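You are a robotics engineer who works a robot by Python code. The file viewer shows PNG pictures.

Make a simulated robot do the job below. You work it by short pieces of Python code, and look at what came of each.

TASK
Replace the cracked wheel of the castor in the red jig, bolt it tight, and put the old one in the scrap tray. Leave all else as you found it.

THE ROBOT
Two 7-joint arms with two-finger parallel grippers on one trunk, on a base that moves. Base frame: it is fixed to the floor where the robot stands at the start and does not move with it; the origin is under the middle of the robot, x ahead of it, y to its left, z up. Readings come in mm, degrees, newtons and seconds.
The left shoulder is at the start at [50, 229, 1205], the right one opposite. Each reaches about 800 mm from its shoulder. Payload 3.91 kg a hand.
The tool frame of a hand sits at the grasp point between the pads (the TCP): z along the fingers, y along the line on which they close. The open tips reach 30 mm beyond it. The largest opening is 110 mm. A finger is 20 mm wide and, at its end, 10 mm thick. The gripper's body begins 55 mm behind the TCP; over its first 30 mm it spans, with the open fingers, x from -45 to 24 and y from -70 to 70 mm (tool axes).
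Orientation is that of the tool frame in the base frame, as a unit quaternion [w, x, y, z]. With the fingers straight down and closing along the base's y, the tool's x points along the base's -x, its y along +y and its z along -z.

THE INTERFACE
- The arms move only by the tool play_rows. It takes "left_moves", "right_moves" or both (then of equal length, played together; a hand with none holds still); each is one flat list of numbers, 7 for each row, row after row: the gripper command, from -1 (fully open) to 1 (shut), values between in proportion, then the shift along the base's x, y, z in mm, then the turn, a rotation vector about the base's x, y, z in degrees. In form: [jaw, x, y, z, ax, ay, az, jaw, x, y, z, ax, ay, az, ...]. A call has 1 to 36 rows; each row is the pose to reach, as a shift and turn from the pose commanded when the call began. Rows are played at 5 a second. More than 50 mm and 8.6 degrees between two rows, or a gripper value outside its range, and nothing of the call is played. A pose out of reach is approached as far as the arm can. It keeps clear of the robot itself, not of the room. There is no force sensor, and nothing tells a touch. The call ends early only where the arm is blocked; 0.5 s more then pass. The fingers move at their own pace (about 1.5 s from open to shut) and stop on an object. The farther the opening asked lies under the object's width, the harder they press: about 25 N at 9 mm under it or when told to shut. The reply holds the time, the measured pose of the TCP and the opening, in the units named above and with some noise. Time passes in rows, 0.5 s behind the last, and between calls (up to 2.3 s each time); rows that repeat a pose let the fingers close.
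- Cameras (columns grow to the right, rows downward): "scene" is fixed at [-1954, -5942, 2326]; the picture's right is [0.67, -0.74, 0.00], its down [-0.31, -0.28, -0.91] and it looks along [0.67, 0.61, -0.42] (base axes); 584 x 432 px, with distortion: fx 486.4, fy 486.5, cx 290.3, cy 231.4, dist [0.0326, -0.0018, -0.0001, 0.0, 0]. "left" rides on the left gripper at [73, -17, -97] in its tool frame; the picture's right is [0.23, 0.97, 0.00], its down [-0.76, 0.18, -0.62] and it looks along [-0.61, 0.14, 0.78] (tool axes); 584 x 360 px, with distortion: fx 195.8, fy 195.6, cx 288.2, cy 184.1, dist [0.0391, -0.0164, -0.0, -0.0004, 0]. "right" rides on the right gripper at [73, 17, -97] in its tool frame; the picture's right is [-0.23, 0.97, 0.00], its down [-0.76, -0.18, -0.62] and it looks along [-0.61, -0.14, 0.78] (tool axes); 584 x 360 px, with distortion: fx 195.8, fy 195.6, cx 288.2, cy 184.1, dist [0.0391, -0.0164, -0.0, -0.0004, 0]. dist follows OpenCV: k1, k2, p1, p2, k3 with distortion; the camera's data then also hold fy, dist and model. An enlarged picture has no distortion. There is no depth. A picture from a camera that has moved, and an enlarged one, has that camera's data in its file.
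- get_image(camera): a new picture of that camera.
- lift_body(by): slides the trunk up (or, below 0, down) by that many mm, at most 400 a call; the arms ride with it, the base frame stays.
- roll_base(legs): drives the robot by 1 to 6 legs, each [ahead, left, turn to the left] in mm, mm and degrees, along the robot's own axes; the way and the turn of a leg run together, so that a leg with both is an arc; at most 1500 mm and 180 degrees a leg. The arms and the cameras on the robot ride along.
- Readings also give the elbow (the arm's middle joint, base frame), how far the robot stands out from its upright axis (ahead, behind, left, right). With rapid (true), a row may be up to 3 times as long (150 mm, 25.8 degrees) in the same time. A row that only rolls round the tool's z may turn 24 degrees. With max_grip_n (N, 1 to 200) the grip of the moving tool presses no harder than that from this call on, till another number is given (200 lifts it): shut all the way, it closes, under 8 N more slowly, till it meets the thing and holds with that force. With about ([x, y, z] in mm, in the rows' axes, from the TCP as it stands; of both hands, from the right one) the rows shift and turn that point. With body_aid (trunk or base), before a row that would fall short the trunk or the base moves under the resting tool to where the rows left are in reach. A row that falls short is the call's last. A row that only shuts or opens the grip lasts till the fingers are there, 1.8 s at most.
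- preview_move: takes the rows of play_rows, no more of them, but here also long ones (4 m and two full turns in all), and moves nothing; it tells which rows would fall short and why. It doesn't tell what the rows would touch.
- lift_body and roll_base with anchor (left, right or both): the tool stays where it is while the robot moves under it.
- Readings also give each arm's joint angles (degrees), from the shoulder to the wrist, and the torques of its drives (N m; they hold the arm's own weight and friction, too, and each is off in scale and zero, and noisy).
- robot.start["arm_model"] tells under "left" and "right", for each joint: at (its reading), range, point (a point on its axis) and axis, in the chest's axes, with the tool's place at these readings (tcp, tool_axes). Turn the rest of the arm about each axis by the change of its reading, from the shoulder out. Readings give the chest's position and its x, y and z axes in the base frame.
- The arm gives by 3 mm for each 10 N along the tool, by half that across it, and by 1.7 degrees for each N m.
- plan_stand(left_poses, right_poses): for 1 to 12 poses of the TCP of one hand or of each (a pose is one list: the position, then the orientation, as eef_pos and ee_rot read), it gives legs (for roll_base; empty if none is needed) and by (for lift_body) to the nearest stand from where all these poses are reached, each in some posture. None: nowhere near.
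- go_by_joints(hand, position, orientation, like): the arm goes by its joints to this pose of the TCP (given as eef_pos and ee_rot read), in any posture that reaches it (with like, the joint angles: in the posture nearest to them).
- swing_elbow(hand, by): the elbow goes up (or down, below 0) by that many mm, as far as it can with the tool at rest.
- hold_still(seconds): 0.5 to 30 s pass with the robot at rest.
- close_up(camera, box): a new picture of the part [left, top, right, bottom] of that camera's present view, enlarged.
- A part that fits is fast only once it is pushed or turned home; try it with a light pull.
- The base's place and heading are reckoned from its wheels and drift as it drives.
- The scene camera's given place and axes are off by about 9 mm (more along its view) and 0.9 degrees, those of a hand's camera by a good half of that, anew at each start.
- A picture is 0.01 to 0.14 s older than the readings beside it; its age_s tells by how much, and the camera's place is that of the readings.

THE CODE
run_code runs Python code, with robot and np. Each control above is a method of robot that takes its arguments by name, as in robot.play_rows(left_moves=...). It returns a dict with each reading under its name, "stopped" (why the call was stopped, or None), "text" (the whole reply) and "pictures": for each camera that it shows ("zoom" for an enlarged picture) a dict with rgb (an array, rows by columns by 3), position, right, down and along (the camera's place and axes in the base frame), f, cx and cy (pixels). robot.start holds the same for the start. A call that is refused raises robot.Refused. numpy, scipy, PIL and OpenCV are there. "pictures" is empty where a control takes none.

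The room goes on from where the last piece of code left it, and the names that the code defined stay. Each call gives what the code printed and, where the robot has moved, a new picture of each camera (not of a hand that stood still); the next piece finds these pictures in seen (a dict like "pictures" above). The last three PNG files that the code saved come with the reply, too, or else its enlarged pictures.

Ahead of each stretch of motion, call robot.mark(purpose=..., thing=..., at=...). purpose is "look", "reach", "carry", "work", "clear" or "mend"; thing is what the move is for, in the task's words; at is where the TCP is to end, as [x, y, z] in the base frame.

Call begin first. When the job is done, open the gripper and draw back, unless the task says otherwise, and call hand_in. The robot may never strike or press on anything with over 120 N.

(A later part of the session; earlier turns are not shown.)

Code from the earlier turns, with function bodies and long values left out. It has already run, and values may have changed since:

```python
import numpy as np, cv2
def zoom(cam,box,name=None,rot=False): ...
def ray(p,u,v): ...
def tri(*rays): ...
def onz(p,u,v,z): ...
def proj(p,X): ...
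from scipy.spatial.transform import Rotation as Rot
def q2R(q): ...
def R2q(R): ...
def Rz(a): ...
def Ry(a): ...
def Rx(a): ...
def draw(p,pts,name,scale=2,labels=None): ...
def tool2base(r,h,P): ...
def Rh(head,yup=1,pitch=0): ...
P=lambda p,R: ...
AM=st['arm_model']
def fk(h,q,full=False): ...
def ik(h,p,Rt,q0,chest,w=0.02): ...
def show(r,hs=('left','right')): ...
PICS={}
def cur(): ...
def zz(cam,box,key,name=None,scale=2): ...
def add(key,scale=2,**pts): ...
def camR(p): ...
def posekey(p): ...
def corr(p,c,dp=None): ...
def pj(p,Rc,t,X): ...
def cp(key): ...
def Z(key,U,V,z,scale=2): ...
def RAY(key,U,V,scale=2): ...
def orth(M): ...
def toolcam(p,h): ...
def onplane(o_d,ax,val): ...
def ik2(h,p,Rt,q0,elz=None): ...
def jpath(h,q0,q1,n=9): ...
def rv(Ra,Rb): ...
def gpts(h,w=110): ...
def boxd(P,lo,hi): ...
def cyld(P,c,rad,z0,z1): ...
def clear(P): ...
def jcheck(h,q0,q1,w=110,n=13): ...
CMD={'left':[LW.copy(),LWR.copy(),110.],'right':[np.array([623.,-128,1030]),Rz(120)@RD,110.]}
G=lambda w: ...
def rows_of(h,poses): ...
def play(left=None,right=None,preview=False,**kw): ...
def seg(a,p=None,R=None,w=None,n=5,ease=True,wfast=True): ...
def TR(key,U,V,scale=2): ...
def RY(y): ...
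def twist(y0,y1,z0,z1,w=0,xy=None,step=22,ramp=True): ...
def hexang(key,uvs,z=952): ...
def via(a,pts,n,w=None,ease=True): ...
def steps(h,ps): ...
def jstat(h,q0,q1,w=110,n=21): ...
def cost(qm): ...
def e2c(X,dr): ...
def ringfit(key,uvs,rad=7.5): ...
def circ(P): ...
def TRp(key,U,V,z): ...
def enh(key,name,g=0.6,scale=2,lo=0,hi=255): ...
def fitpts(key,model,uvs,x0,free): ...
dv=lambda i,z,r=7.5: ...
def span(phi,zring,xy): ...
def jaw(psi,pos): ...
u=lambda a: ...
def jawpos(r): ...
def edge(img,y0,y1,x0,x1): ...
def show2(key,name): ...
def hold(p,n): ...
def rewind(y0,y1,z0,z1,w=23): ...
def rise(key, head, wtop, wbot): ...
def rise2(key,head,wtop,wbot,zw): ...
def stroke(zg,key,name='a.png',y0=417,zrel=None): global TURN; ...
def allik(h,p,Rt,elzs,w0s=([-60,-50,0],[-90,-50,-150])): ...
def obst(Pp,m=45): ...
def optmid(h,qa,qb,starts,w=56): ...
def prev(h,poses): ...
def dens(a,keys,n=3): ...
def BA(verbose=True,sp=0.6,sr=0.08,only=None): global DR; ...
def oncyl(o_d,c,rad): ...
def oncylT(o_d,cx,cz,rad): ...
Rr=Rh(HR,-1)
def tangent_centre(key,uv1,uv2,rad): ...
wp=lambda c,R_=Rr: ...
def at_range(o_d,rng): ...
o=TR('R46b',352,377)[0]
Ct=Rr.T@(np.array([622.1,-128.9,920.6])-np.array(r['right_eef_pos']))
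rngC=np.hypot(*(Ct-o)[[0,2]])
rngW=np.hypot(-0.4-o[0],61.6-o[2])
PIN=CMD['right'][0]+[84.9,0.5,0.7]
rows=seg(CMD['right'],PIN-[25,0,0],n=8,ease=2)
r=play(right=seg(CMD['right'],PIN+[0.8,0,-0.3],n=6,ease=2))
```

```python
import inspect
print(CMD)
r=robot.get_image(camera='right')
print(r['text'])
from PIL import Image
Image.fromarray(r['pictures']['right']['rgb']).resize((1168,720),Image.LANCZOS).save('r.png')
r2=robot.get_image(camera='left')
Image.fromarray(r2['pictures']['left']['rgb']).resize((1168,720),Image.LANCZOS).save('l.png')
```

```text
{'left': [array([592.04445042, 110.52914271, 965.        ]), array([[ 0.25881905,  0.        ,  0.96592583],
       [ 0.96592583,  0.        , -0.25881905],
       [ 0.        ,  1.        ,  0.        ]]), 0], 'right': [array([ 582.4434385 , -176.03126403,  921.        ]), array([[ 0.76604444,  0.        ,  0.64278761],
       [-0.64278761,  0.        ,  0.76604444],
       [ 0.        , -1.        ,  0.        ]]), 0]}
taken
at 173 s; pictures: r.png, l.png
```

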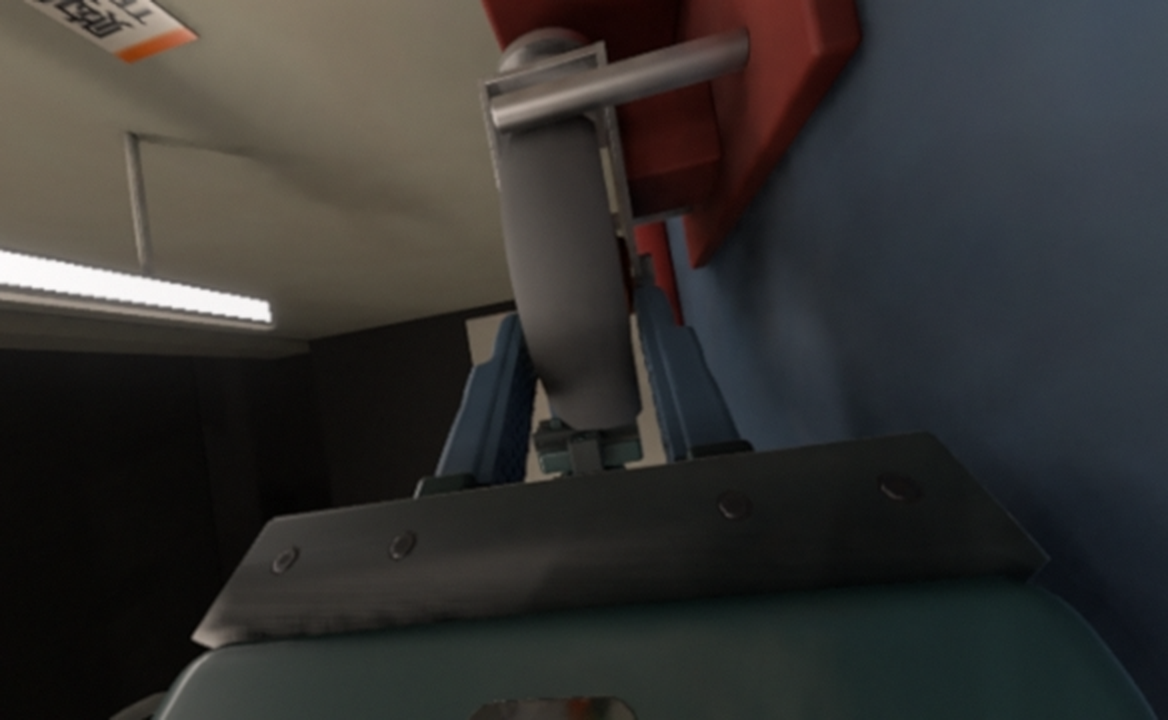

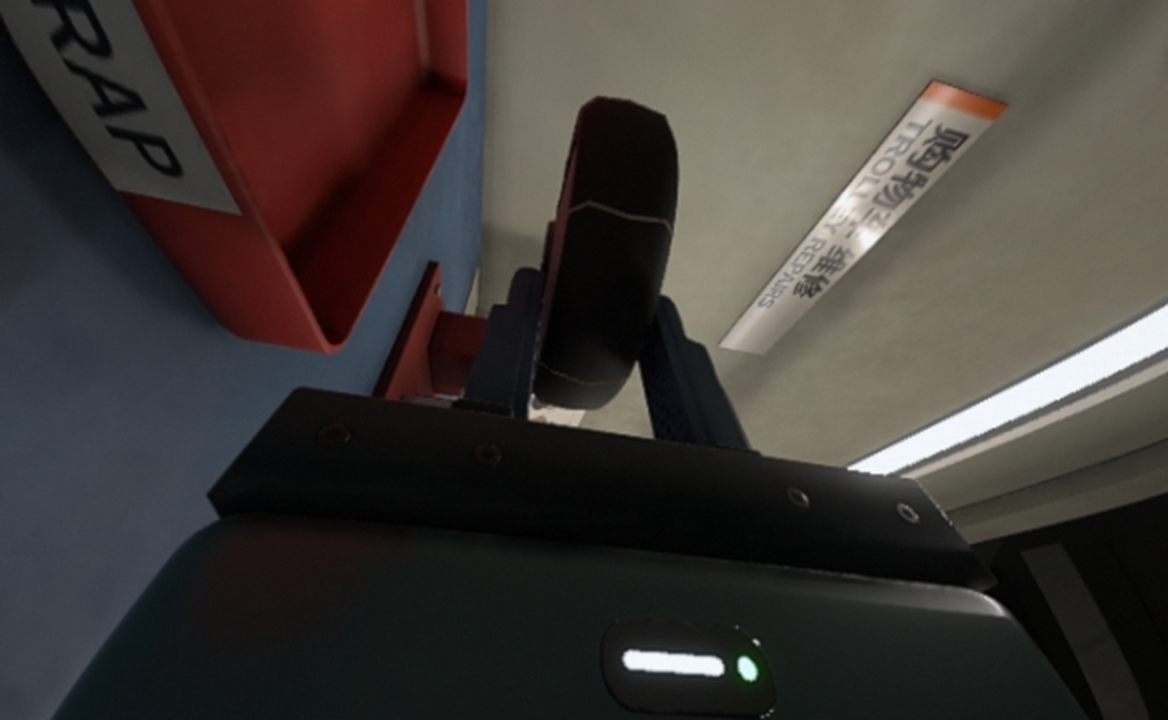

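```python
zz('right',[225,5,385,145],'n0','n0.png')
a=CMD['right'];p=a[0]+np.array([2.0,0.6,-0.4])
robot.mark(purpose='work',thing='new wheel',at=[float(v) for v in p])
r=play(right=seg(a,p,n=2))
zz('right',[225,5,385,145],'n1','n1.png')
print(PICS['n0']['position'],PICS['n1']['position'])
```

```text
t 173.2 stopped None
right [582.9, -175.5, 919.9] [-0.663, 0.667, -0.24, 0.242] w 37.4 q [-9.5, 38.1, -13.3, 107.1, -50.6, 29.5, -6.9] tq [6.21, 4.49, 4.06, 6.21, 0.77, 0.16, 0.03] el [179.0, -420.5, 956.0]
[ 575.1 -297.8  904. ] [ 576.7 -296.9  903.7]
at 173 s; pictures: scene, n0.png, n1.png
```

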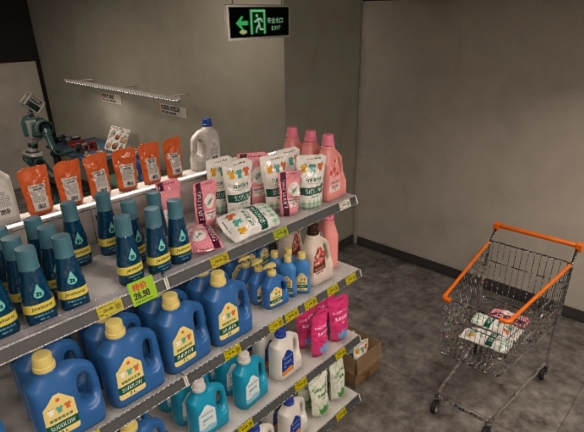

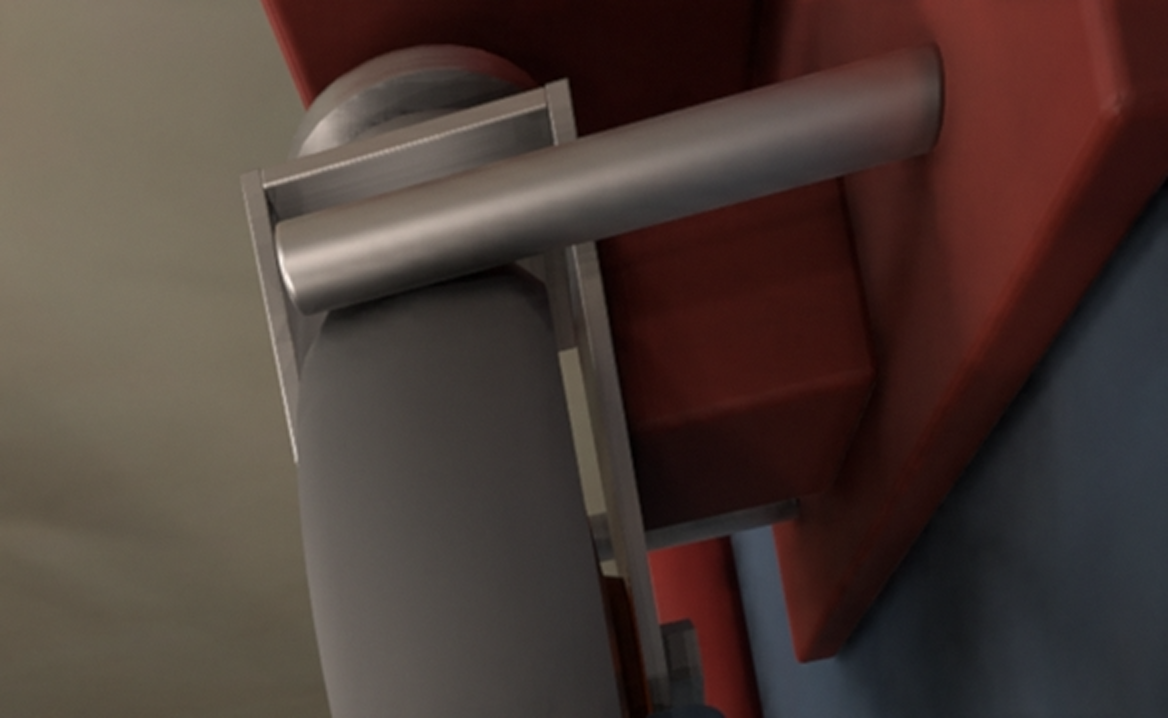

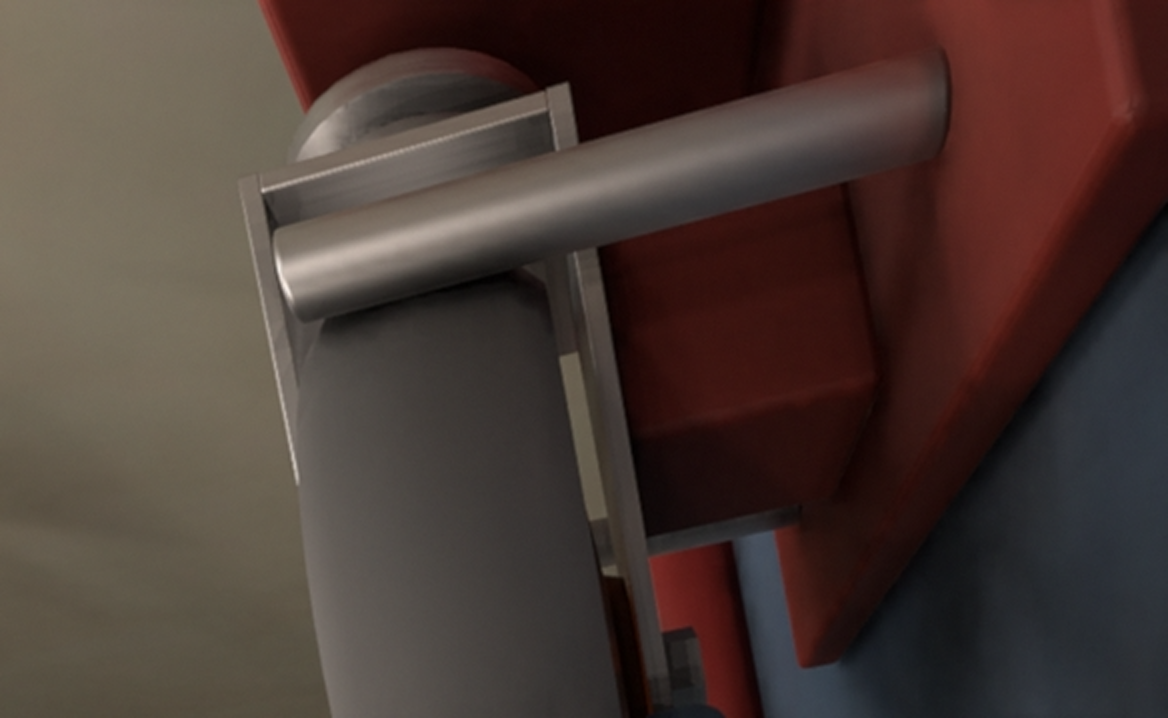

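```python
def clear(P):
    D=dict(table=boxd(P,[420,-705,820],[1020,457,850]),wheel=cyld(P,[622,-129],63,902,939),fork=boxd(P,[605,-160,890],[790,-96,950]),
      jig=boxd(P,[630,-215,850],[795,-40,862]),ped=cyld(P,[540,-378],30,850,902),tray=boxd(P,[590,78,850],[800,305,882]),stand=cyld(P,[731,-315],12,850,920),card=boxd(P,[830,-560,850],[950,-250,1180]),
      oldw=cyld(P,[650,95],65,940,990))
    return {k:round(float(v)) for k,v in D.items() if v<70}
C=np.array([622.1,-128.9])
print(RY(0).round(2),RY(313).round(2))
a=CMD['right'];Rr=a[1]
p1=a[0]+np.r_[50*u(200)[:2],0];p2=np.array([530,-200,1040.])
q0=[-9.5, 38.1, -13.3, 107.1, -50.6, 29.5, -6.9]
print(ik2('right',p1,Rr,q0))
qa=ik2('right',p2,Rr,q0);print(qa)
for yaw in (290,313,335):
  R=RY(yaw);pc=np.r_[C,1115.]-R@np.array([73,17,-97.]);
  for elz in (1150,1250,1330):
    qb=ik2('right',pc,R,[90,50,-92,70,-88,90,243-yaw],elz);print(yaw,pc.round(0),qb,jstat('right',qa[0],qb[0],54))
print(AM['right']['range'])
```

```text
[[-1.  0.  0.]
 [ 0.  1.  0.]
 [ 0.  0. -1.]] [[-0.68  0.73  0.  ]
 [ 0.73  0.68  0.  ]
 [ 0.    0.   -1.  ]]
(array([-21.,  38.,  -5., 112., -48.,  33., -11.]), 0.0, array([ 130., -419.,  969.]))
(array([-26.,  56.,   4., 131., -46.,  19.,   7.]), 0.0, array([ 142., -486., 1040.]))
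290 [ 631. -203. 1018.] (array([  75.,   42.,  -69.,   98., -100.,  102.,  -58.]), 0.0, array([ 436., -424., 1150.])) {'len': 262, 'straight': 102, 'dev': 107, 'minz': 979, 'miny': -201, 'clear': {'wheel': 7, 'fork': 0}}
290 [ 631. -203. 1018.] (array([ 102.,   43., -106.,   98.,  -82.,   81.,  -57.]), 0.0, array([ 435., -428., 1250.])) {'len': 358, 'straight': 102, 'dev': 154, 'minz': 981, 'miny': -201, 'clear': {'wheel': 8, 'fork': 0}}
290 [ 631. -203. 1018.] (array([ 121.,   35., -134.,   98.,  -66.,   64.,  -62.]), 0.0, array([ 433., -393., 1330.])) {'len': 495, 'straight': 103, 'dev': 206, 'minz': 969, 'miny': -206, 'clear': {'wheel': 0, 'fork': 0, 'oldw': 64}}
313 [ 659. -194. 1018.] (array([  76.,   38.,  -69.,   90., -101.,  102.,  -84.]), 0.0, array([ 452., -403., 1150.])) {'len': 271, 'straight': 130, 'dev': 108, 'minz': 972, 'miny': -201, 'clear': {'wheel': 0, 'fork': 0}}
313 [ 659. -194. 1018.] (array([ 101.,   38., -106.,   90.,  -81.,   81.,  -84.]), 0.0, array([ 451., -407., 1250.])) {'len': 371, 'straight': 130, 'dev': 160, 'minz': 971, 'miny': -201, 'clear': {'wheel': 0, 'fork': 2, 'oldw': 60}}
313 [ 659. -194. 1018.] (array([ 120.,   29., -135.,   90.,  -61.,   64.,  -90.]), 0.0, array([ 448., -369., 1330.])) {'len': 520, 'straight': 130, 'dev': 223, 'minz': 961, 'miny': -201, 'clear': {'wheel': 0, 'fork': 6, 'oldw': 44}}
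335 [ 681. -175. 1018.] (array([  77.,   32.,  -69.,   83., -103.,  102., -108.]), 0.0, array([ 467., -379., 1150.])) {'len': 283, 'straight': 155, 'dev': 109, 'minz': 967, 'miny': -201, 'clear': {'wheel': 0, 'fork': 0}}
335 [ 681. -175. 1018.] (array([ 101.,   33., -106.,   83.,  -80.,   81., -107.]), 0.0, array([ 467., -382., 1250.])) {'len': 386, 'straight': 155, 'dev': 165, 'minz': 968, 'miny': -201, 'clear': {'wheel': 0, 'fork': 0, 'oldw': 40}}
335 [ 681. -175. 1018.] (array([ 118.,   24., -136.,   83.,  -57.,   64., -114.]), 0.0, array([ 462., -341., 1330.])) {'len': 544, 'straight': 153, 'dev': 235, 'minz': 947, 'miny': -201, 'clear': {'wheel': 0, 'fork': 0, 'oldw': 31, 'tray': 66, 'table': 61, 'jig': 64}}
[[-66.0, 170.0], [-23.0, 147.0], [-147.0, 147.0], [2.0, 144.0], [-164.0, 164.0], [-115.0, 115.0], [-172.0, 172.0]]
at 173 s; pictures: none, as the robot has not moved
```

```python
a=CMD['right'];Rr=a[1]
o=hold([a[0],Rr,54],1)
p1=a[0]+np.r_[48*u(200)[:2],1]
R2=RY(260);pc=np.r_[C,1110.]-R2@np.array([73,17,-97.]);print(pc,np.linalg.norm(rv(Rr,R2)))
v=rv(Rr,R2);Rm=lambda s:Rot.from_rotvec(v*s,degrees=True).as_matrix()@Rr
path=via([a[0],Rr,54],[(p1,Rr,0.14),(p1+[-8,-4,55],Rm(0.06),0.28),((540,-198,1025),Rm(0.33),0.48),(pc,R2,1)],30,w=54)
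rows=o+path
print(steps('right',rows))
q=np.array([-9.5, 38.1, -13.3, 107.1, -50.6, 29.5, -6.9])
for p,R,w in rows[::2]:
    q,e,el=ik2('right',p,R,q);print(p.round(0),q,e,el,clear(p+gpts('right',w)@R.T))
play(right=rows,preview=True)
```

```text
[ 592.68195123 -197.83894695 1013.        ] 138.59037789072914
(np.float64(17.9), np.float64(8.6))
[ 584. -175.  921.] [ -9.  38. -13. 106. -50.  30.  -7.] 0.0 [ 179. -415.  956.] {'table': 13, 'wheel': 8, 'fork': 0, 'jig': 29, 'ped': 37}
[ 565. -182.  921.] [-14.  38. -10. 109. -49.  31.  -9.] 0.0 [ 159. -418.  961.] {'table': 13, 'wheel': 8, 'fork': 14, 'jig': 44, 'ped': 21}
[ 547. -189.  921.] [-19.  38.  -7. 111. -48.  32. -10.] 0.0 [ 140. -419.  966.] {'table': 13, 'wheel': 8, 'fork': 34, 'jig': 61, 'ped': 10}
[ 537. -193.  924.] [-21.  39.  -5. 113. -48.  32. -11.] 0.0 [ 130. -422.  971.] {'table': 17, 'wheel': 12, 'fork': 44, 'ped': 6}
[ 533. -195.  955.] [-22.  45.  -4. 118. -48.  30.  -7.] 0.0 [ 136. -448.  993.] {'table': 48, 'wheel': 17, 'fork': 49, 'ped': 21}
[ 532. -196.  984.] [-20.  53.  -3. 122. -49.  30.  -3.] 0.0 [ 154. -477. 1022.] {'wheel': 21, 'fork': 51, 'ped': 60}
[ 534. -197. 1009.] [-13.  63.  -5. 122. -52.  36.   1.] 0.0 [ 188. -504. 1059.] {'wheel': 37, 'fork': 54}
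[ 539. -198. 1024.] [  3.  67. -12. 120. -58.  48.   4.] 0.0 [ 226. -512. 1079.] {'wheel': 49, 'fork': 59}
[ 544. -198. 1025.] [ 17.  65. -19. 117. -66.  61.   4.] 0.0 [ 258. -507. 1077.] {'wheel': 49, 'fork': 58}
[ 550. -198. 1025.] [ 29.  61. -26. 115. -73.  73.   2.] 0.0 [ 293. -496. 1074.] {'wheel': 48, 'fork': 55}
[ 556. -198. 1024.] [ 39.  57. -32. 112. -79.  84.  -1.] 0.0 [ 326. -483. 1076.] {'wheel': 48, 'fork': 53}
[ 564. -198. 1023.] [ 47.  53. -38. 111. -85.  93.  -5.] 0.0 [ 355. -469. 1081.] {'wheel': 48, 'fork': 52}
[ 572. -198. 1021.] [ 53.  49. -43. 109. -91. 100. -10.] 0.0 [ 379. -455. 1088.] {'wheel': 49, 'fork': 51}
[ 579. -198. 1019.] [ 57.  46. -47. 108. -96. 105. -15.] 0.0 [ 397. -442. 1094.] {'wheel': 48, 'fork': 49}
[ 586. -198. 1016.] [  60.   44.  -51.  108. -101.  108.  -19.] 0.0 [ 411. -432. 1098.] {'wheel': 46, 'fork': 48}
[ 593. -198. 1013.] [  63.   42.  -55.  107. -106.  110.  -23.] 0.0 [ 421. -423. 1103.] {'wheel': 44, 'fork': 46}
every row is in reach
at 173 s; pictures: scene
```

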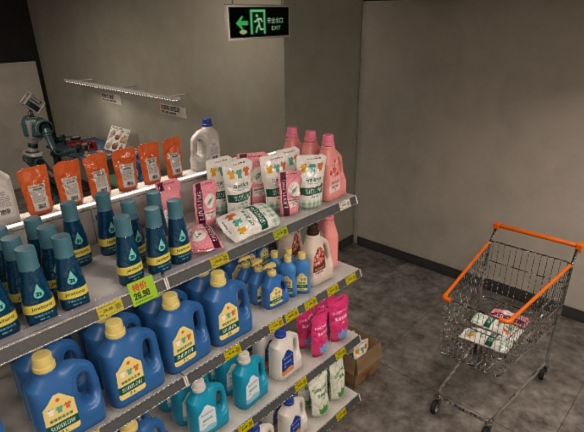

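```python
a=CMD['right'];Rr=a[1]
o=hold([a[0],Rr,54],2)
p1=a[0]+np.r_[52*u(188)[:2],1]
path=via([a[0],Rr,54],[(p1,Rr,0.15),(p1+[-6,-2,55],Rm(0.06),0.28),((538,-190,1025),Rm(0.33),0.48),(pc,R2,1)],32,w=54)
rows=o+path
print(steps('right',rows))
for p,R,w in rows[:16]: print(p.round(0),clear(p+gpts('right',w)@R.T))
assert steps('right',rows)[1]<8.55
robot.mark(purpose='clear',thing='new wheel',at=[float(v) for v in pc])
r=play(right=rows)
zz('right',[245,0,335,60],'h0','h0.png')
```

```text
(np.float64(18.7), np.float64(8.1))
[ 584. -175.  921.] {'table': 13, 'wheel': 8, 'fork': 0, 'jig': 29, 'ped': 37}
[ 584. -175.  921.] {'table': 13, 'wheel': 8, 'fork': 0, 'jig': 29, 'ped': 37}
[ 575. -177.  921.] {'table': 13, 'wheel': 8, 'fork': 3, 'jig': 36, 'ped': 30}
[ 564. -178.  921.] {'table': 13, 'wheel': 8, 'fork': 14, 'jig': 44, 'ped': 24}
[ 554. -179.  921.] {'table': 13, 'wheel': 8, 'fork': 24, 'jig': 54, 'ped': 20}
[ 545. -181.  921.] {'table': 13, 'wheel': 8, 'fork': 33, 'jig': 62, 'ped': 18}
[ 537. -182.  921.] {'table': 13, 'wheel': 9, 'fork': 41, 'jig': 69, 'ped': 17}
[ 533. -183.  922.] {'table': 14, 'wheel': 12, 'fork': 45, 'ped': 17}
[ 531. -183.  928.] {'table': 20, 'wheel': 12, 'fork': 48, 'ped': 17}
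[ 529. -184.  943.] {'table': 35, 'wheel': 14, 'fork': 50, 'ped': 16}
[ 527. -184.  961.] {'table': 55, 'wheel': 15, 'fork': 51, 'ped': 33}
[ 527. -185.  977.] {'wheel': 16, 'fork': 52, 'ped': 53}
[ 528. -185.  988.] {'wheel': 20, 'fork': 52}
[ 529. -186. 1000.] {'wheel': 28, 'fork': 52}
[ 531. -188. 1011.] {'wheel': 37, 'fork': 54}
[ 534. -189. 1020.] {'wheel': 44, 'fork': 56}
t 180.7 stopped None
right [591.4, -197.8, 1013.1] [0.0, 0.766, 0.643, 0.0] w 53.6 q [72.4, 45.6, -67.5, 107.4, -99.0, 102.7, -21.6] tq [11.82, 1.87, 5.99, 1.25, 0.04, 0.06, 0.03] el [420.7, -437.9, 1138.8]
at 181 s; pictures: scene, right, h0.png
```

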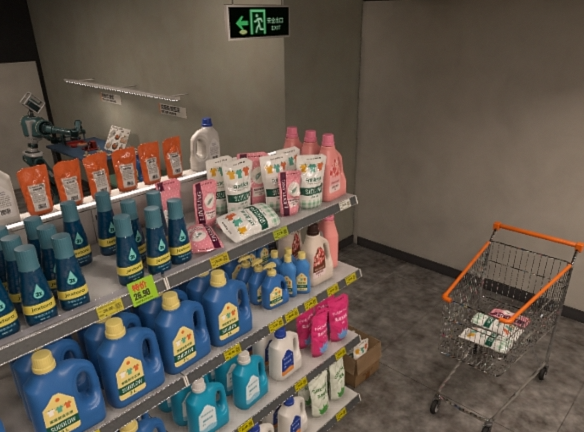

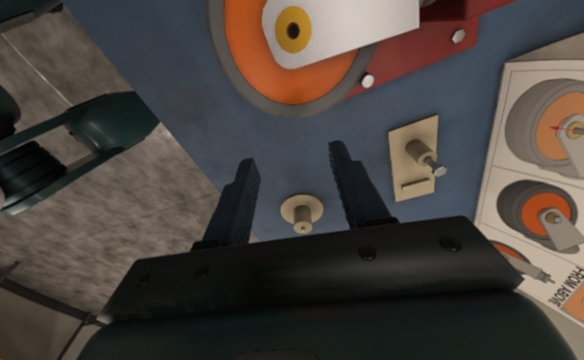

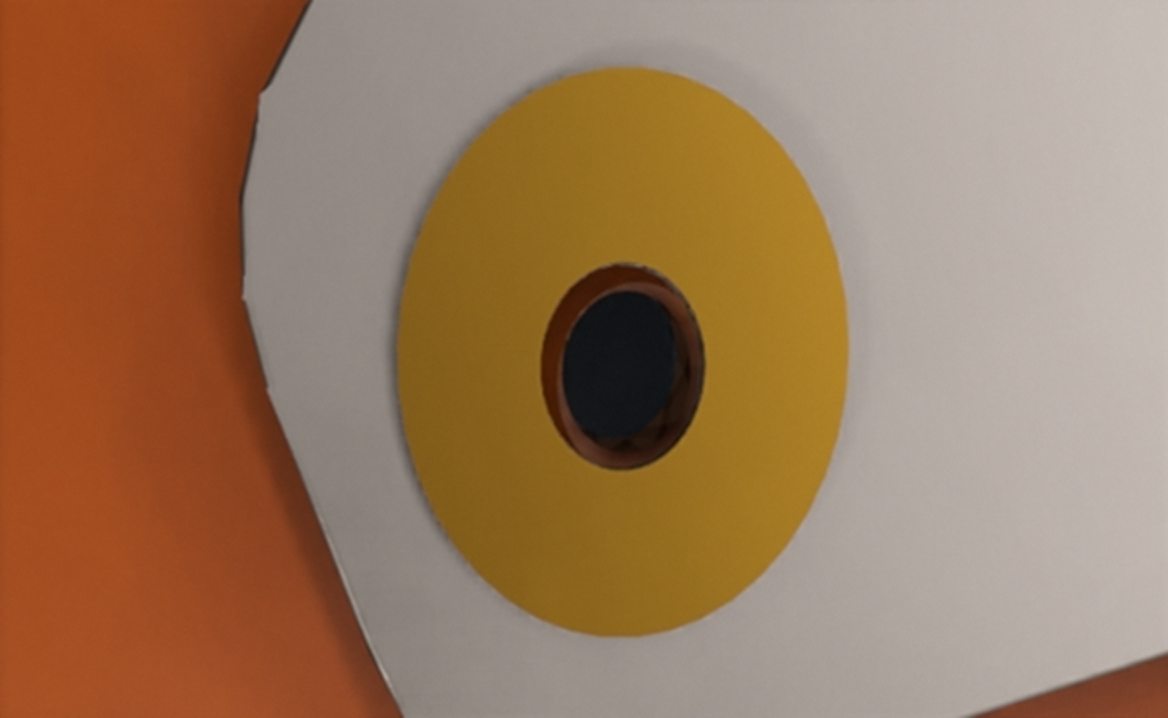

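```python
zz('right',[278,18,308,42],'h1');enh('h1','h1.png',0.55)
zz('right',[395,130,465,190],'b0','b0.png')
zz('right',[440,50,584,360],'card','card.png')
print(PICS['h1']['position'])
```

```text
[ 623.2 -128.5 1110.2]
at 181 s; pictures: h1.png, b0.png, card.png
```

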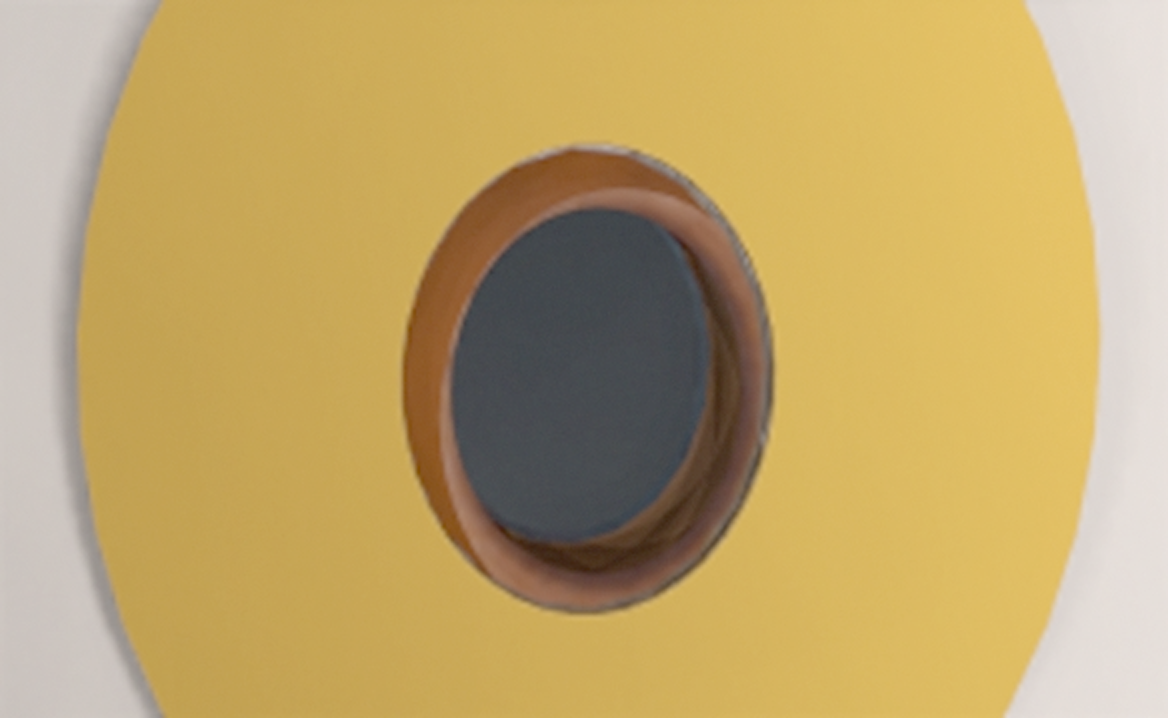

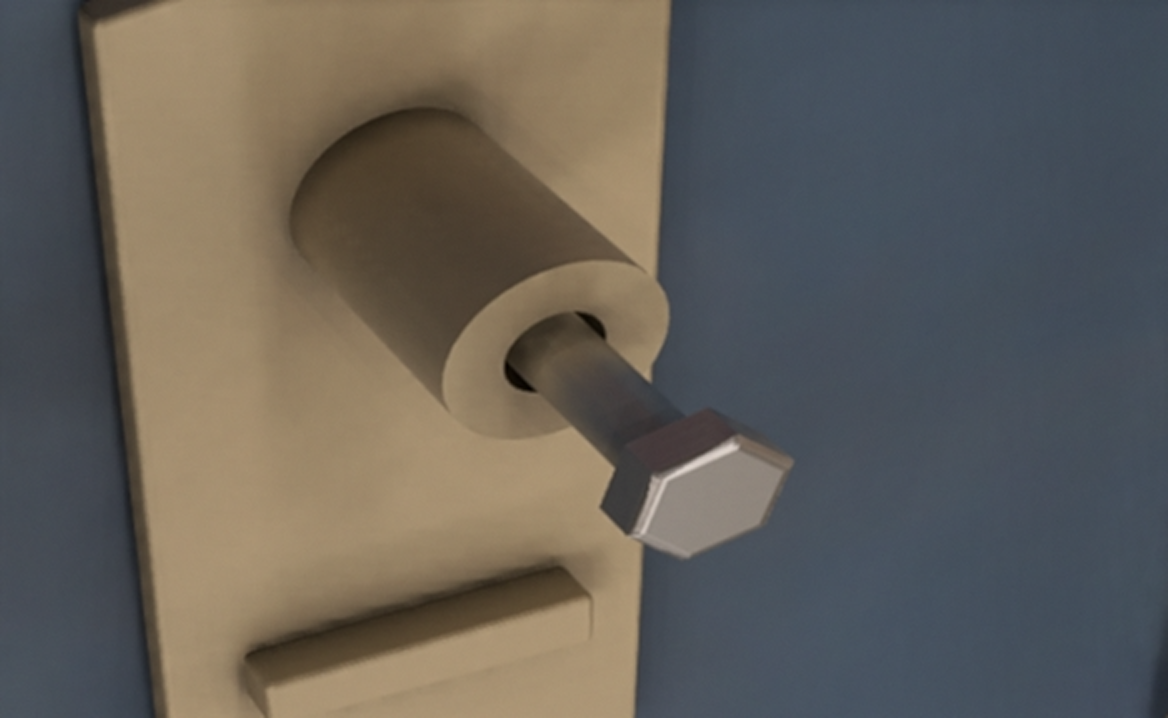

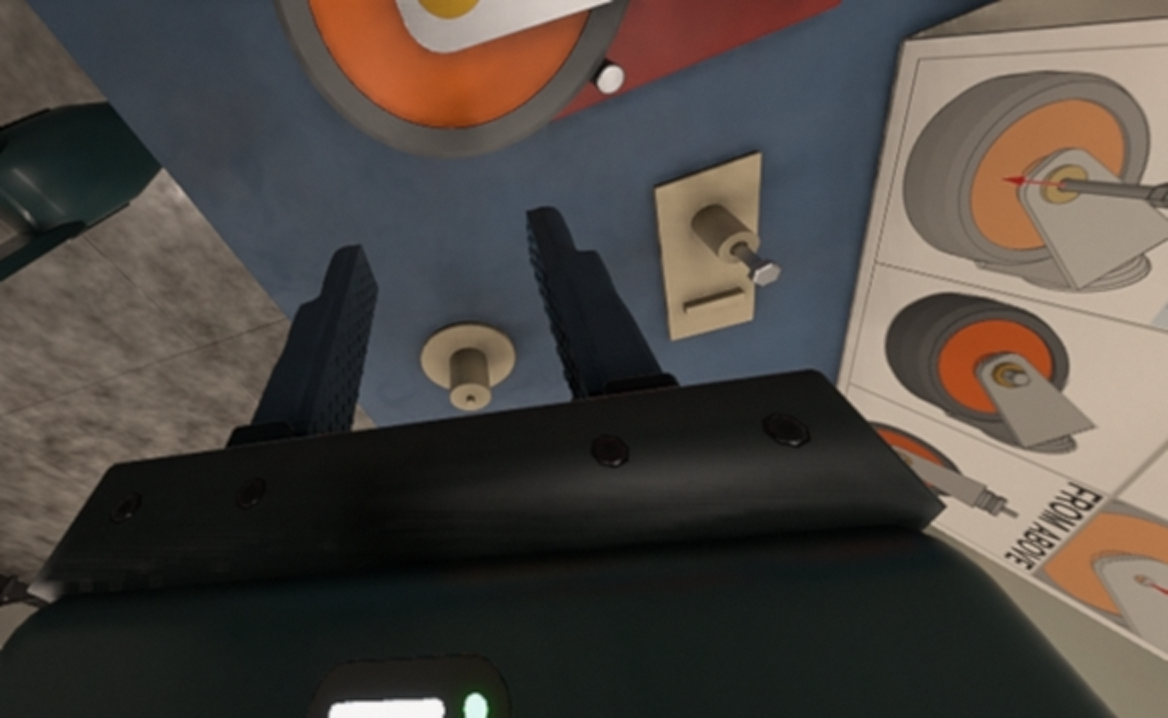

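```python
V=[(652,477),(737,434),(794,462),(765,525),(685,558),(631,534)]
P=np.array([Z('b0',*v,918.2) for v in V]);print(P.round(1),P.mean(0))
print(hexang('b0',V,918.2))
def cfit(key,uv,z):
    P=np.array([Z(key,*v,z) for v in uv])[:,:2]
    A=np.c_[2*P,np.ones(len(P))];s=np.linalg.lstsq(A,(P**2).sum(1),rcond=None)[0];return s[:2].round(2),round(2*np.sqrt(s[2]+s[0]**2+s[1]**2),2)
print('washer hole',cfit('h1',[(403,380),(590,143),(775,380),(585,614),(460,205),(715,550)],946.4))
print('washer',cfit('h0',[(398,360),(625,67),(849,345),(620,637)],946.4))
print('bore',cfit('h1',[(441,400),(460,310),(520,228),(620,188),(700,207),(455,510),(485,570)],938.5))
print('tube',Z('b0',555,350,892))
print('nut',cfit('h1',[(710,350),(680,245),(675,470),(560,545),(505,528)],890))
```

```text
[[ 726.6 -309.7  918.2]
 [ 733.8 -307.4  918.2]
 [ 739.  -313.   918.2]
 [ 736.9 -320.1  918.2]
 [ 729.9 -321.6  918.2]
 [ 724.9 -316.3  918.2]] [ 731.85       -314.68333333  918.2       ]
(array([ 731.8, -314.7,  918.2]), np.float64(14.2), array([7.2, 7.5, 7.3, 7.4, 7.2, 7.1]))
washer hole (array([ 622.85, -128.34]), np.float64(8.75))
washer (array([ 622.87, -128.33]), np.float64(23.86))
bore (array([ 623.36, -129.47]), np.float64(8.95))
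tube [ 731.1 -313.4  892. ]
nut (array([ 622.73, -128.46]), np.float64(9.25))
at 181 s; pictures: none, as the robot has not moved
```

```python
a=CMD['right'];g=np.array([731.0,-315.0,940.8])
rows=via(a,[((690,-281,1003),RY(296),0.5),((730,-314.3,968),RY(314),0.8),(g,RY(314),1)],14,w=30)
print(steps('right',rows))
for p,R,w in rows[::2]: print(p.round(0),clear(p+gpts('right',w)@R.T))
t=play(right=rows,preview=True)
assert 'every row' in t and steps('right',rows)[1]<8.5
robot.mark(purpose='reach',thing='bolt',at=[float(v) for v in g])
r=play(right=rows)
zz('right',[255,130,335,200],'b1','b1.png')
```

```text
(np.float64(20.9), np.float64(6.4))
[ 604. -207. 1013.] {'wheel': 44, 'fork': 51}
[ 631. -231. 1012.] {'wheel': 52, 'fork': 67}
[ 661. -257. 1008.] {}
[ 690. -281. 1003.] {'stand': 59, 'card': 68}
[ 718. -305.  986.] {'stand': 36, 'card': 38}
[ 730. -314.  965.] {'stand': 16, 'card': 27}
[ 731. -315.  948.] {'table': 68, 'stand': 6, 'card': 26}
every row is in reach
t 184.0 stopped None
right [729.8, -315.5, 939.9] [-0.003, 0.391, 0.921, -0.002] w 30.6 q [73.5, 38.8, -73.0, 62.4, -104.2, 90.0, -112.1] tq [14.88, 2.0, 5.33, 1.28, 0.11, 0.07, 0.02] el [447.8, -406.2, 1137.9]
at 184 s; pictures: scene, right, b1.png
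```

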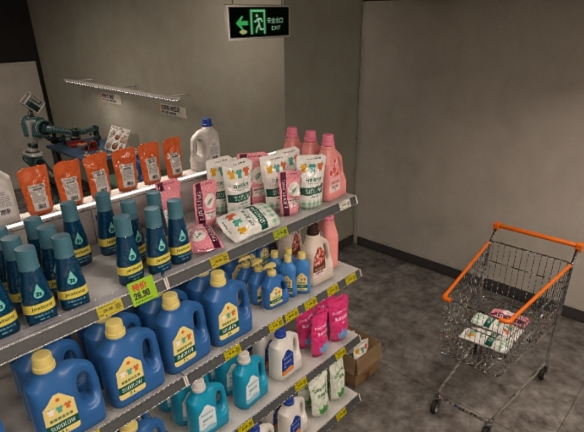

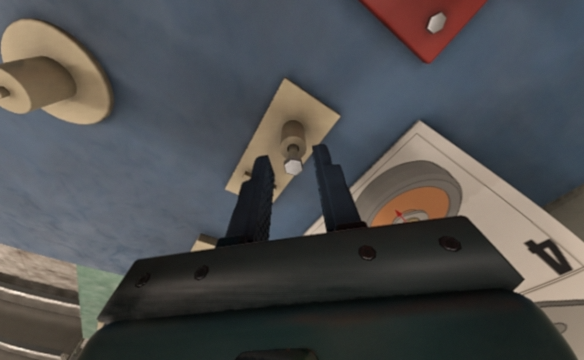

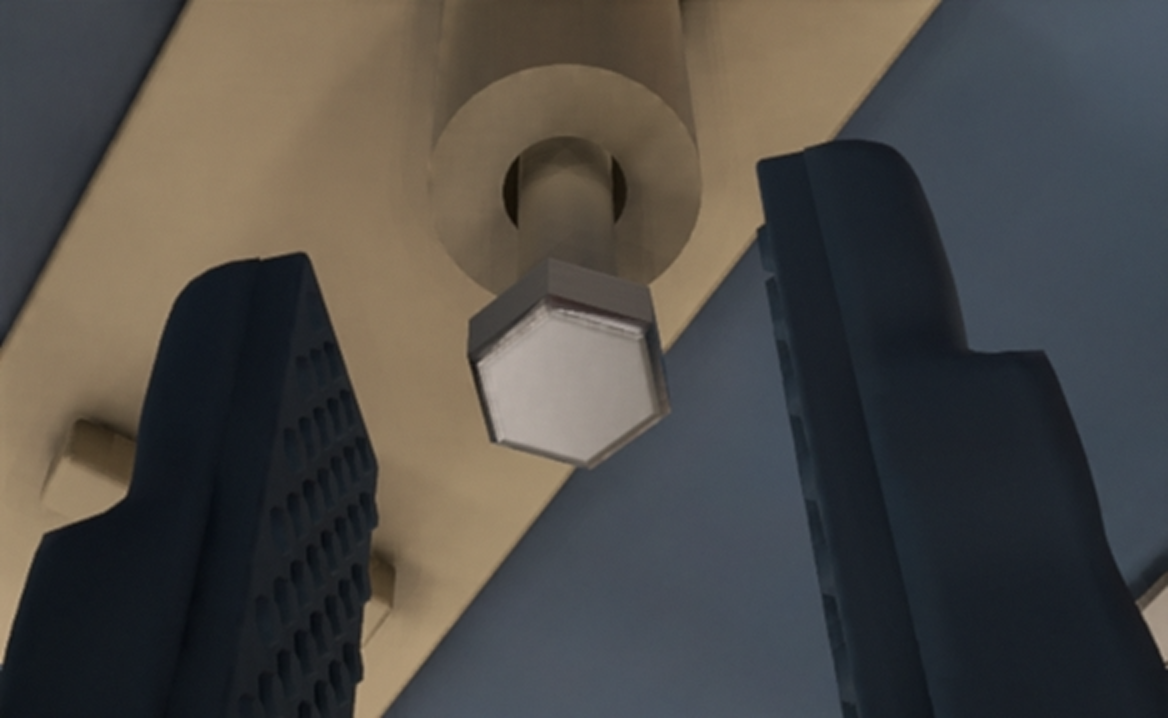

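```python
V=[(549,294),(655,321),(669,411),(588,468),(492,443),(470,356)]
for zt in (20,21,22,23):
    P=np.array([TRp('b1',*v,zt) for v in V]);print(zt,P.mean(0).round(2),np.linalg.norm(P-P.mean(0),axis=1).round(2), 'tube',TRp('b1',565,190,zt+26.2).round(2))
print(hexang('b1',V,918.2))
```

```text
20 [ 0.54  0.96 20.  ] [7.26 7.51 7.21 7.25 7.35 7.2 ] tube [ 1.35  1.12 46.2 ]
21 [-0.11  0.84 21.  ] [7.32 7.57 7.27 7.31 7.42 7.26] tube [ 0.82  1.03 47.2 ]
22 [-0.76  0.72 22.  ] [7.39 7.64 7.34 7.37 7.48 7.32] tube [ 0.3   0.93 48.2 ]
23 [-1.41  0.6  23.  ] [7.45 7.7  7.4  7.44 7.55 7.38] tube [-0.23  0.83 49.2 ]
(array([ 731.6, -316. ,  918.2]), np.float64(13.4), array([7.3, 7.6, 7.3, 7.3, 7.5, 7.3]))
at 184 s; pictures: none, as the robot has not moved
```

```python
a=CMD['right'];g=a[0]+np.array([0.6,0.4,0])
robot.mark(purpose='reach',thing='bolt',at=[float(v) for v in g])
r=play(right=hold([g,RY(314),0],4))
assert 11<r['right_width']<16
a=CMD['right'];h=np.array([622.4,-128.6,1035.0])
rows=via(a,[(g+[0,0,42],RY(314),0.2),((712,-282,1035),RY(330),0.42),((645,-166,1052),RY(385),0.8),(h,RY(400),1)],24,w=0)
print(steps('right',rows))
for p,R,w in rows: print((p-[0,0,84]).round(0),end=' ')
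t=play(right=rows,preview=True)
assert 'every row' in t and steps('right',rows)[1]<8.5
robot.mark(purpose='carry',thing='bolt',at=[float(v) for v in h])
r=play(right=rows)
zz('right',[262,90,322,190],'i0','i0.png')
zz('right',[270,92,312,137],'i1','i1.png')
```

```text
t 185.4 stopped None
right [730.4, -314.4, 940.3] [-0.002, 0.391, 0.921, 0.002] w 14.0 q [73.5, 38.6, -73.0, 62.3, -104.2, 89.7, -112.2] tq [14.9, 1.99, 5.35, 1.46, 0.09, 0.05, 0.03] el [445.9, -407.6, 1137.7]
(np.float64(20.0), np.float64(8.3))
[ 732. -315.  862.] [ 732. -315.  868.] [ 732. -315.  876.] [ 732. -315.  883.] [ 732. -315.  892.] [ 731. -314.  902.] [ 730. -311.  914.] [ 726. -305.  927.] [ 720. -296.  940.] [ 714. -286.  949.] [ 708. -275.  953.] [ 700. -262.  957.] [ 691. -246.  960.] [ 682. -229.  963.] [ 672. -212.  965.] [ 662. -196.  967.] [ 654. -181.  968.] [ 647. -169.  968.] [ 641. -159.  967.] [ 636. -151.  965.] [ 632. -144.  962.] [ 628. -138.  958.] [ 625. -133.  954.] [ 622. -129.  951.] every row is in reach
t 190.8 stopped None
right [622.0, -128.7, 1036.0] [-0.001, -0.343, 0.94, -0.002] w 14.0 q [84.2, 33.2, -77.8, 96.9, -93.9, 99.6, -157.1] tq [13.32, 0.77, 6.21, 0.51, 0.07, 0.01, 0.02] el [469.4, -383.1, 1179.4]
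at 191 s; pictures: scene, right, i0.png, i1.png
```

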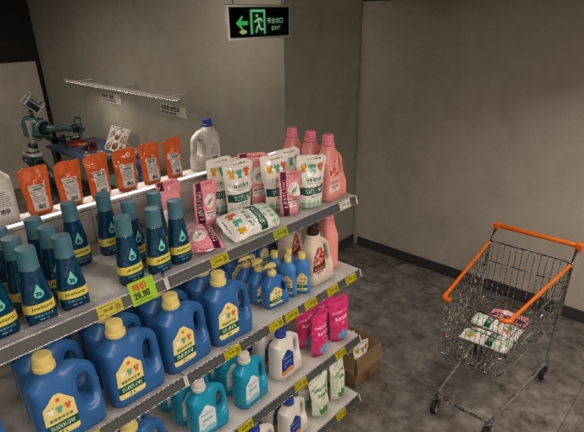

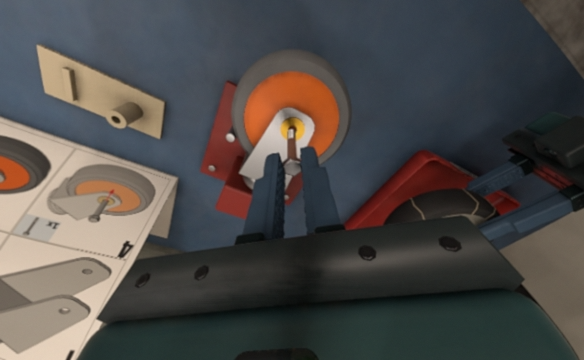

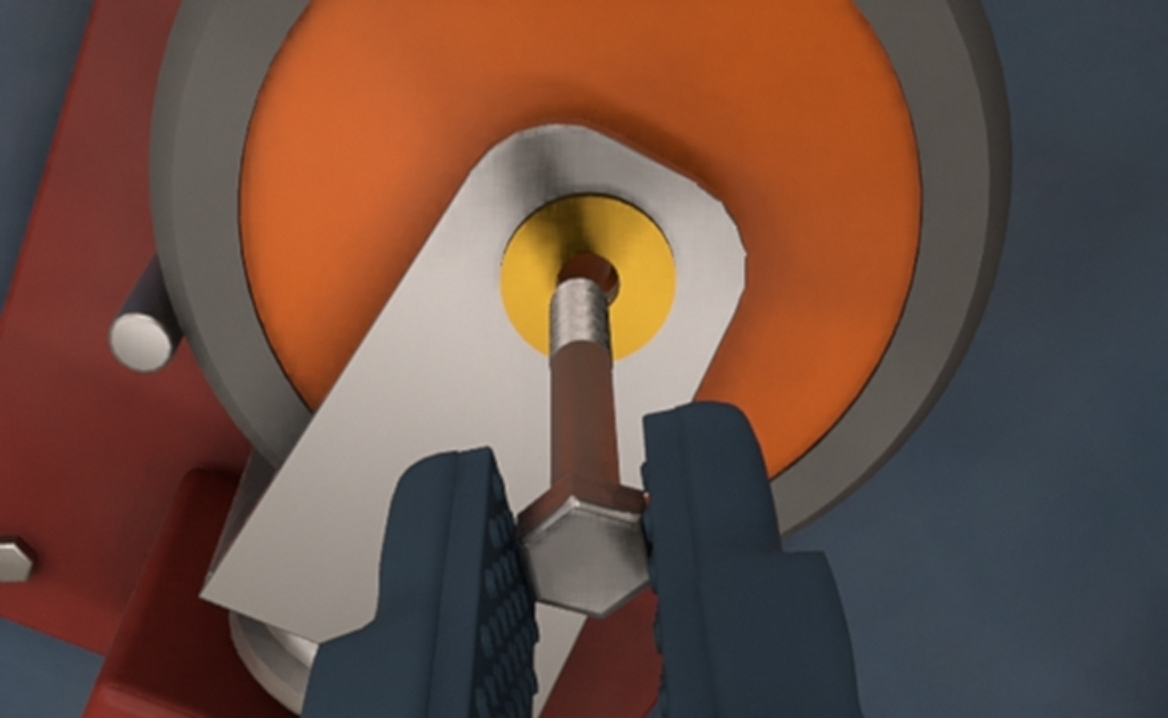

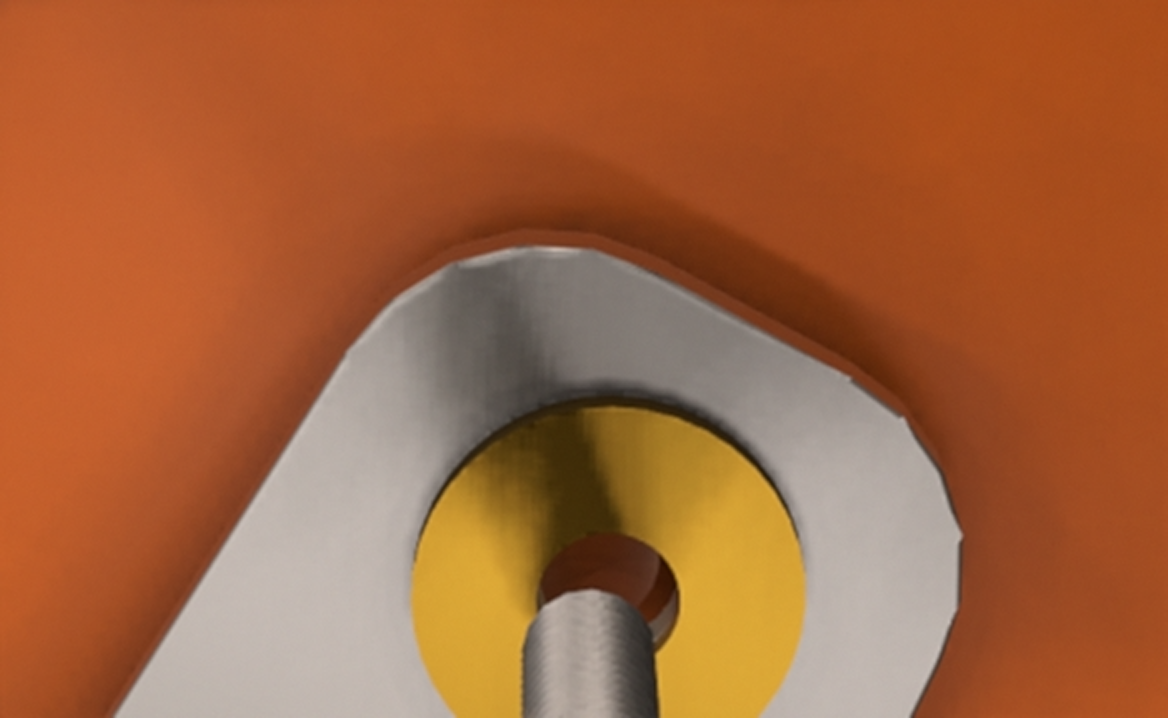

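```python
zz('right',[280,118,304,140],'i2','i2.png')
W=[(412,598),(610,405),(807,598),(470,462),(750,458),(455,717),(762,717)]
for zt in (88,89,90):
    print(zt,circ([TRp('i1',*v,zt) for v in W]),circ([TRp('i1',*v,zt) for v in [(539,598),(608,531),(680,600),(660,645)]]))
for zt in (82,83,84):
    print(zt,circ([TRp('i1',*v,zt) for v in [(590,589),(523,655),(656,655),(545,606),(636,606)]]))
for zt in (21,21.5,22,22.5):
    P=np.array([TRp('i0',*v,zt) for v in [(574,500),(645,515),(654,582),(600,617),(535,600),(520,540)]]);print(zt,P.mean(0).round(2),((P[0]+P[3])/2).round(2))
```

```text
88 (array([-0.5 ,  0.78]), 12.03) (array([-0.29,  0.81]), 4.27)
89 (array([-0.92,  0.7 ]), 12.1) (array([-0.7 ,  0.74]), 4.29)
90 (array([-1.33,  0.63]), 12.17) (array([-1.11,  0.66]), 4.32)
82 (array([-0.78, -0.56]), 3.94)
83 (array([-1.21, -0.65]), 3.97)
84 (array([-1.64, -0.74]), 3.99)
21 [-0.47 -0.09 21.  ] [-0.49 -0.15 21.  ]
21.5 [-0.79 -0.15 21.5 ] [-0.81 -0.22 21.5 ]
22 [-1.12 -0.22 22.  ] [-1.14 -0.28 22.  ]
22.5 [-1.45 -0.28 22.5 ] [-1.47 -0.35 22.5 ]
at 191 s; pictures: i2.png
```

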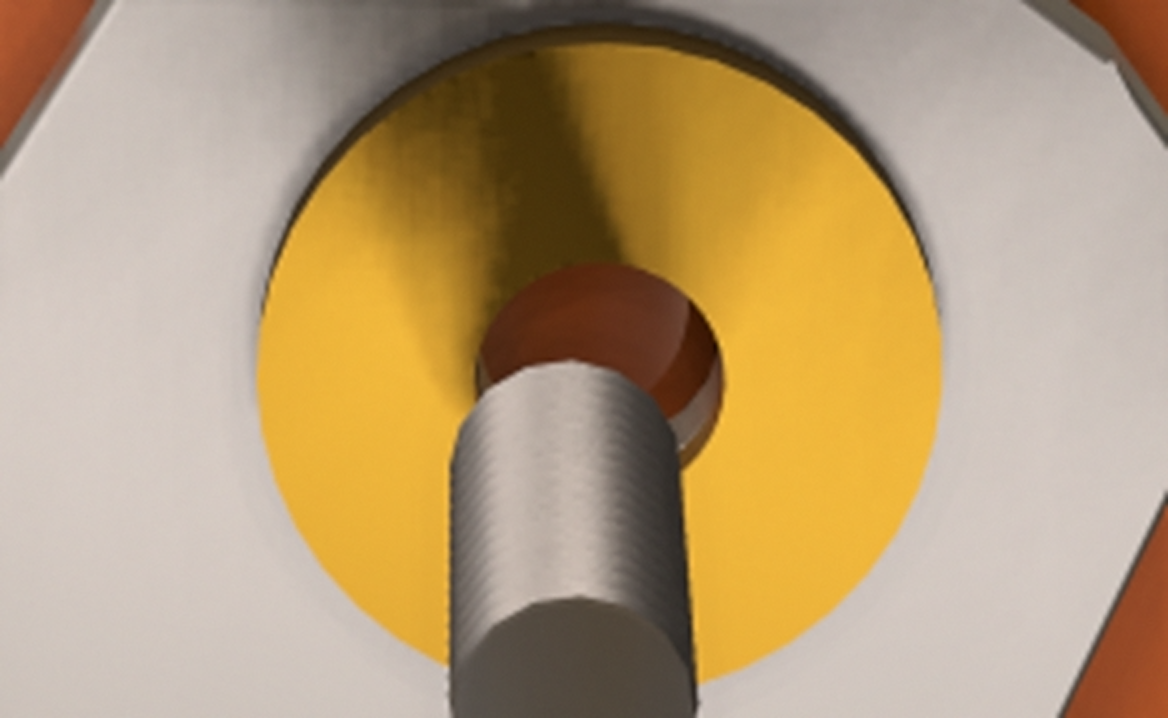

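```python
a=CMD['right'];R4=RY(400)
xy=np.array([621.4,-128.05])
rows=[[np.r_[xy,z],R4,0] for z in (1034,1032.5,1030.5,1028,1025.5)]
robot.mark(purpose='carry',thing='bolt',at=[*map(float,xy),1025.5])
r=play(right=rows)
zz('right',[262,110,322,190],'i0','i0.png')
zz('right',[280,121,304,143],'i2','i2.png')
```

```text
t 192.2 stopped None
right [620.8, -128.1, 1025.7] [-0.001, -0.341, 0.94, -0.002] w 14.0 q [83.3, 33.3, -78.4, 97.4, -94.7, 98.7, -156.7] tq [13.09, 0.15, 6.02, 0.31, 0.0, 0.01, -0.01] el [468.8, -381.1, 1171.8]
at 192 s; pictures: scene, right, i0.png, i2.png
```

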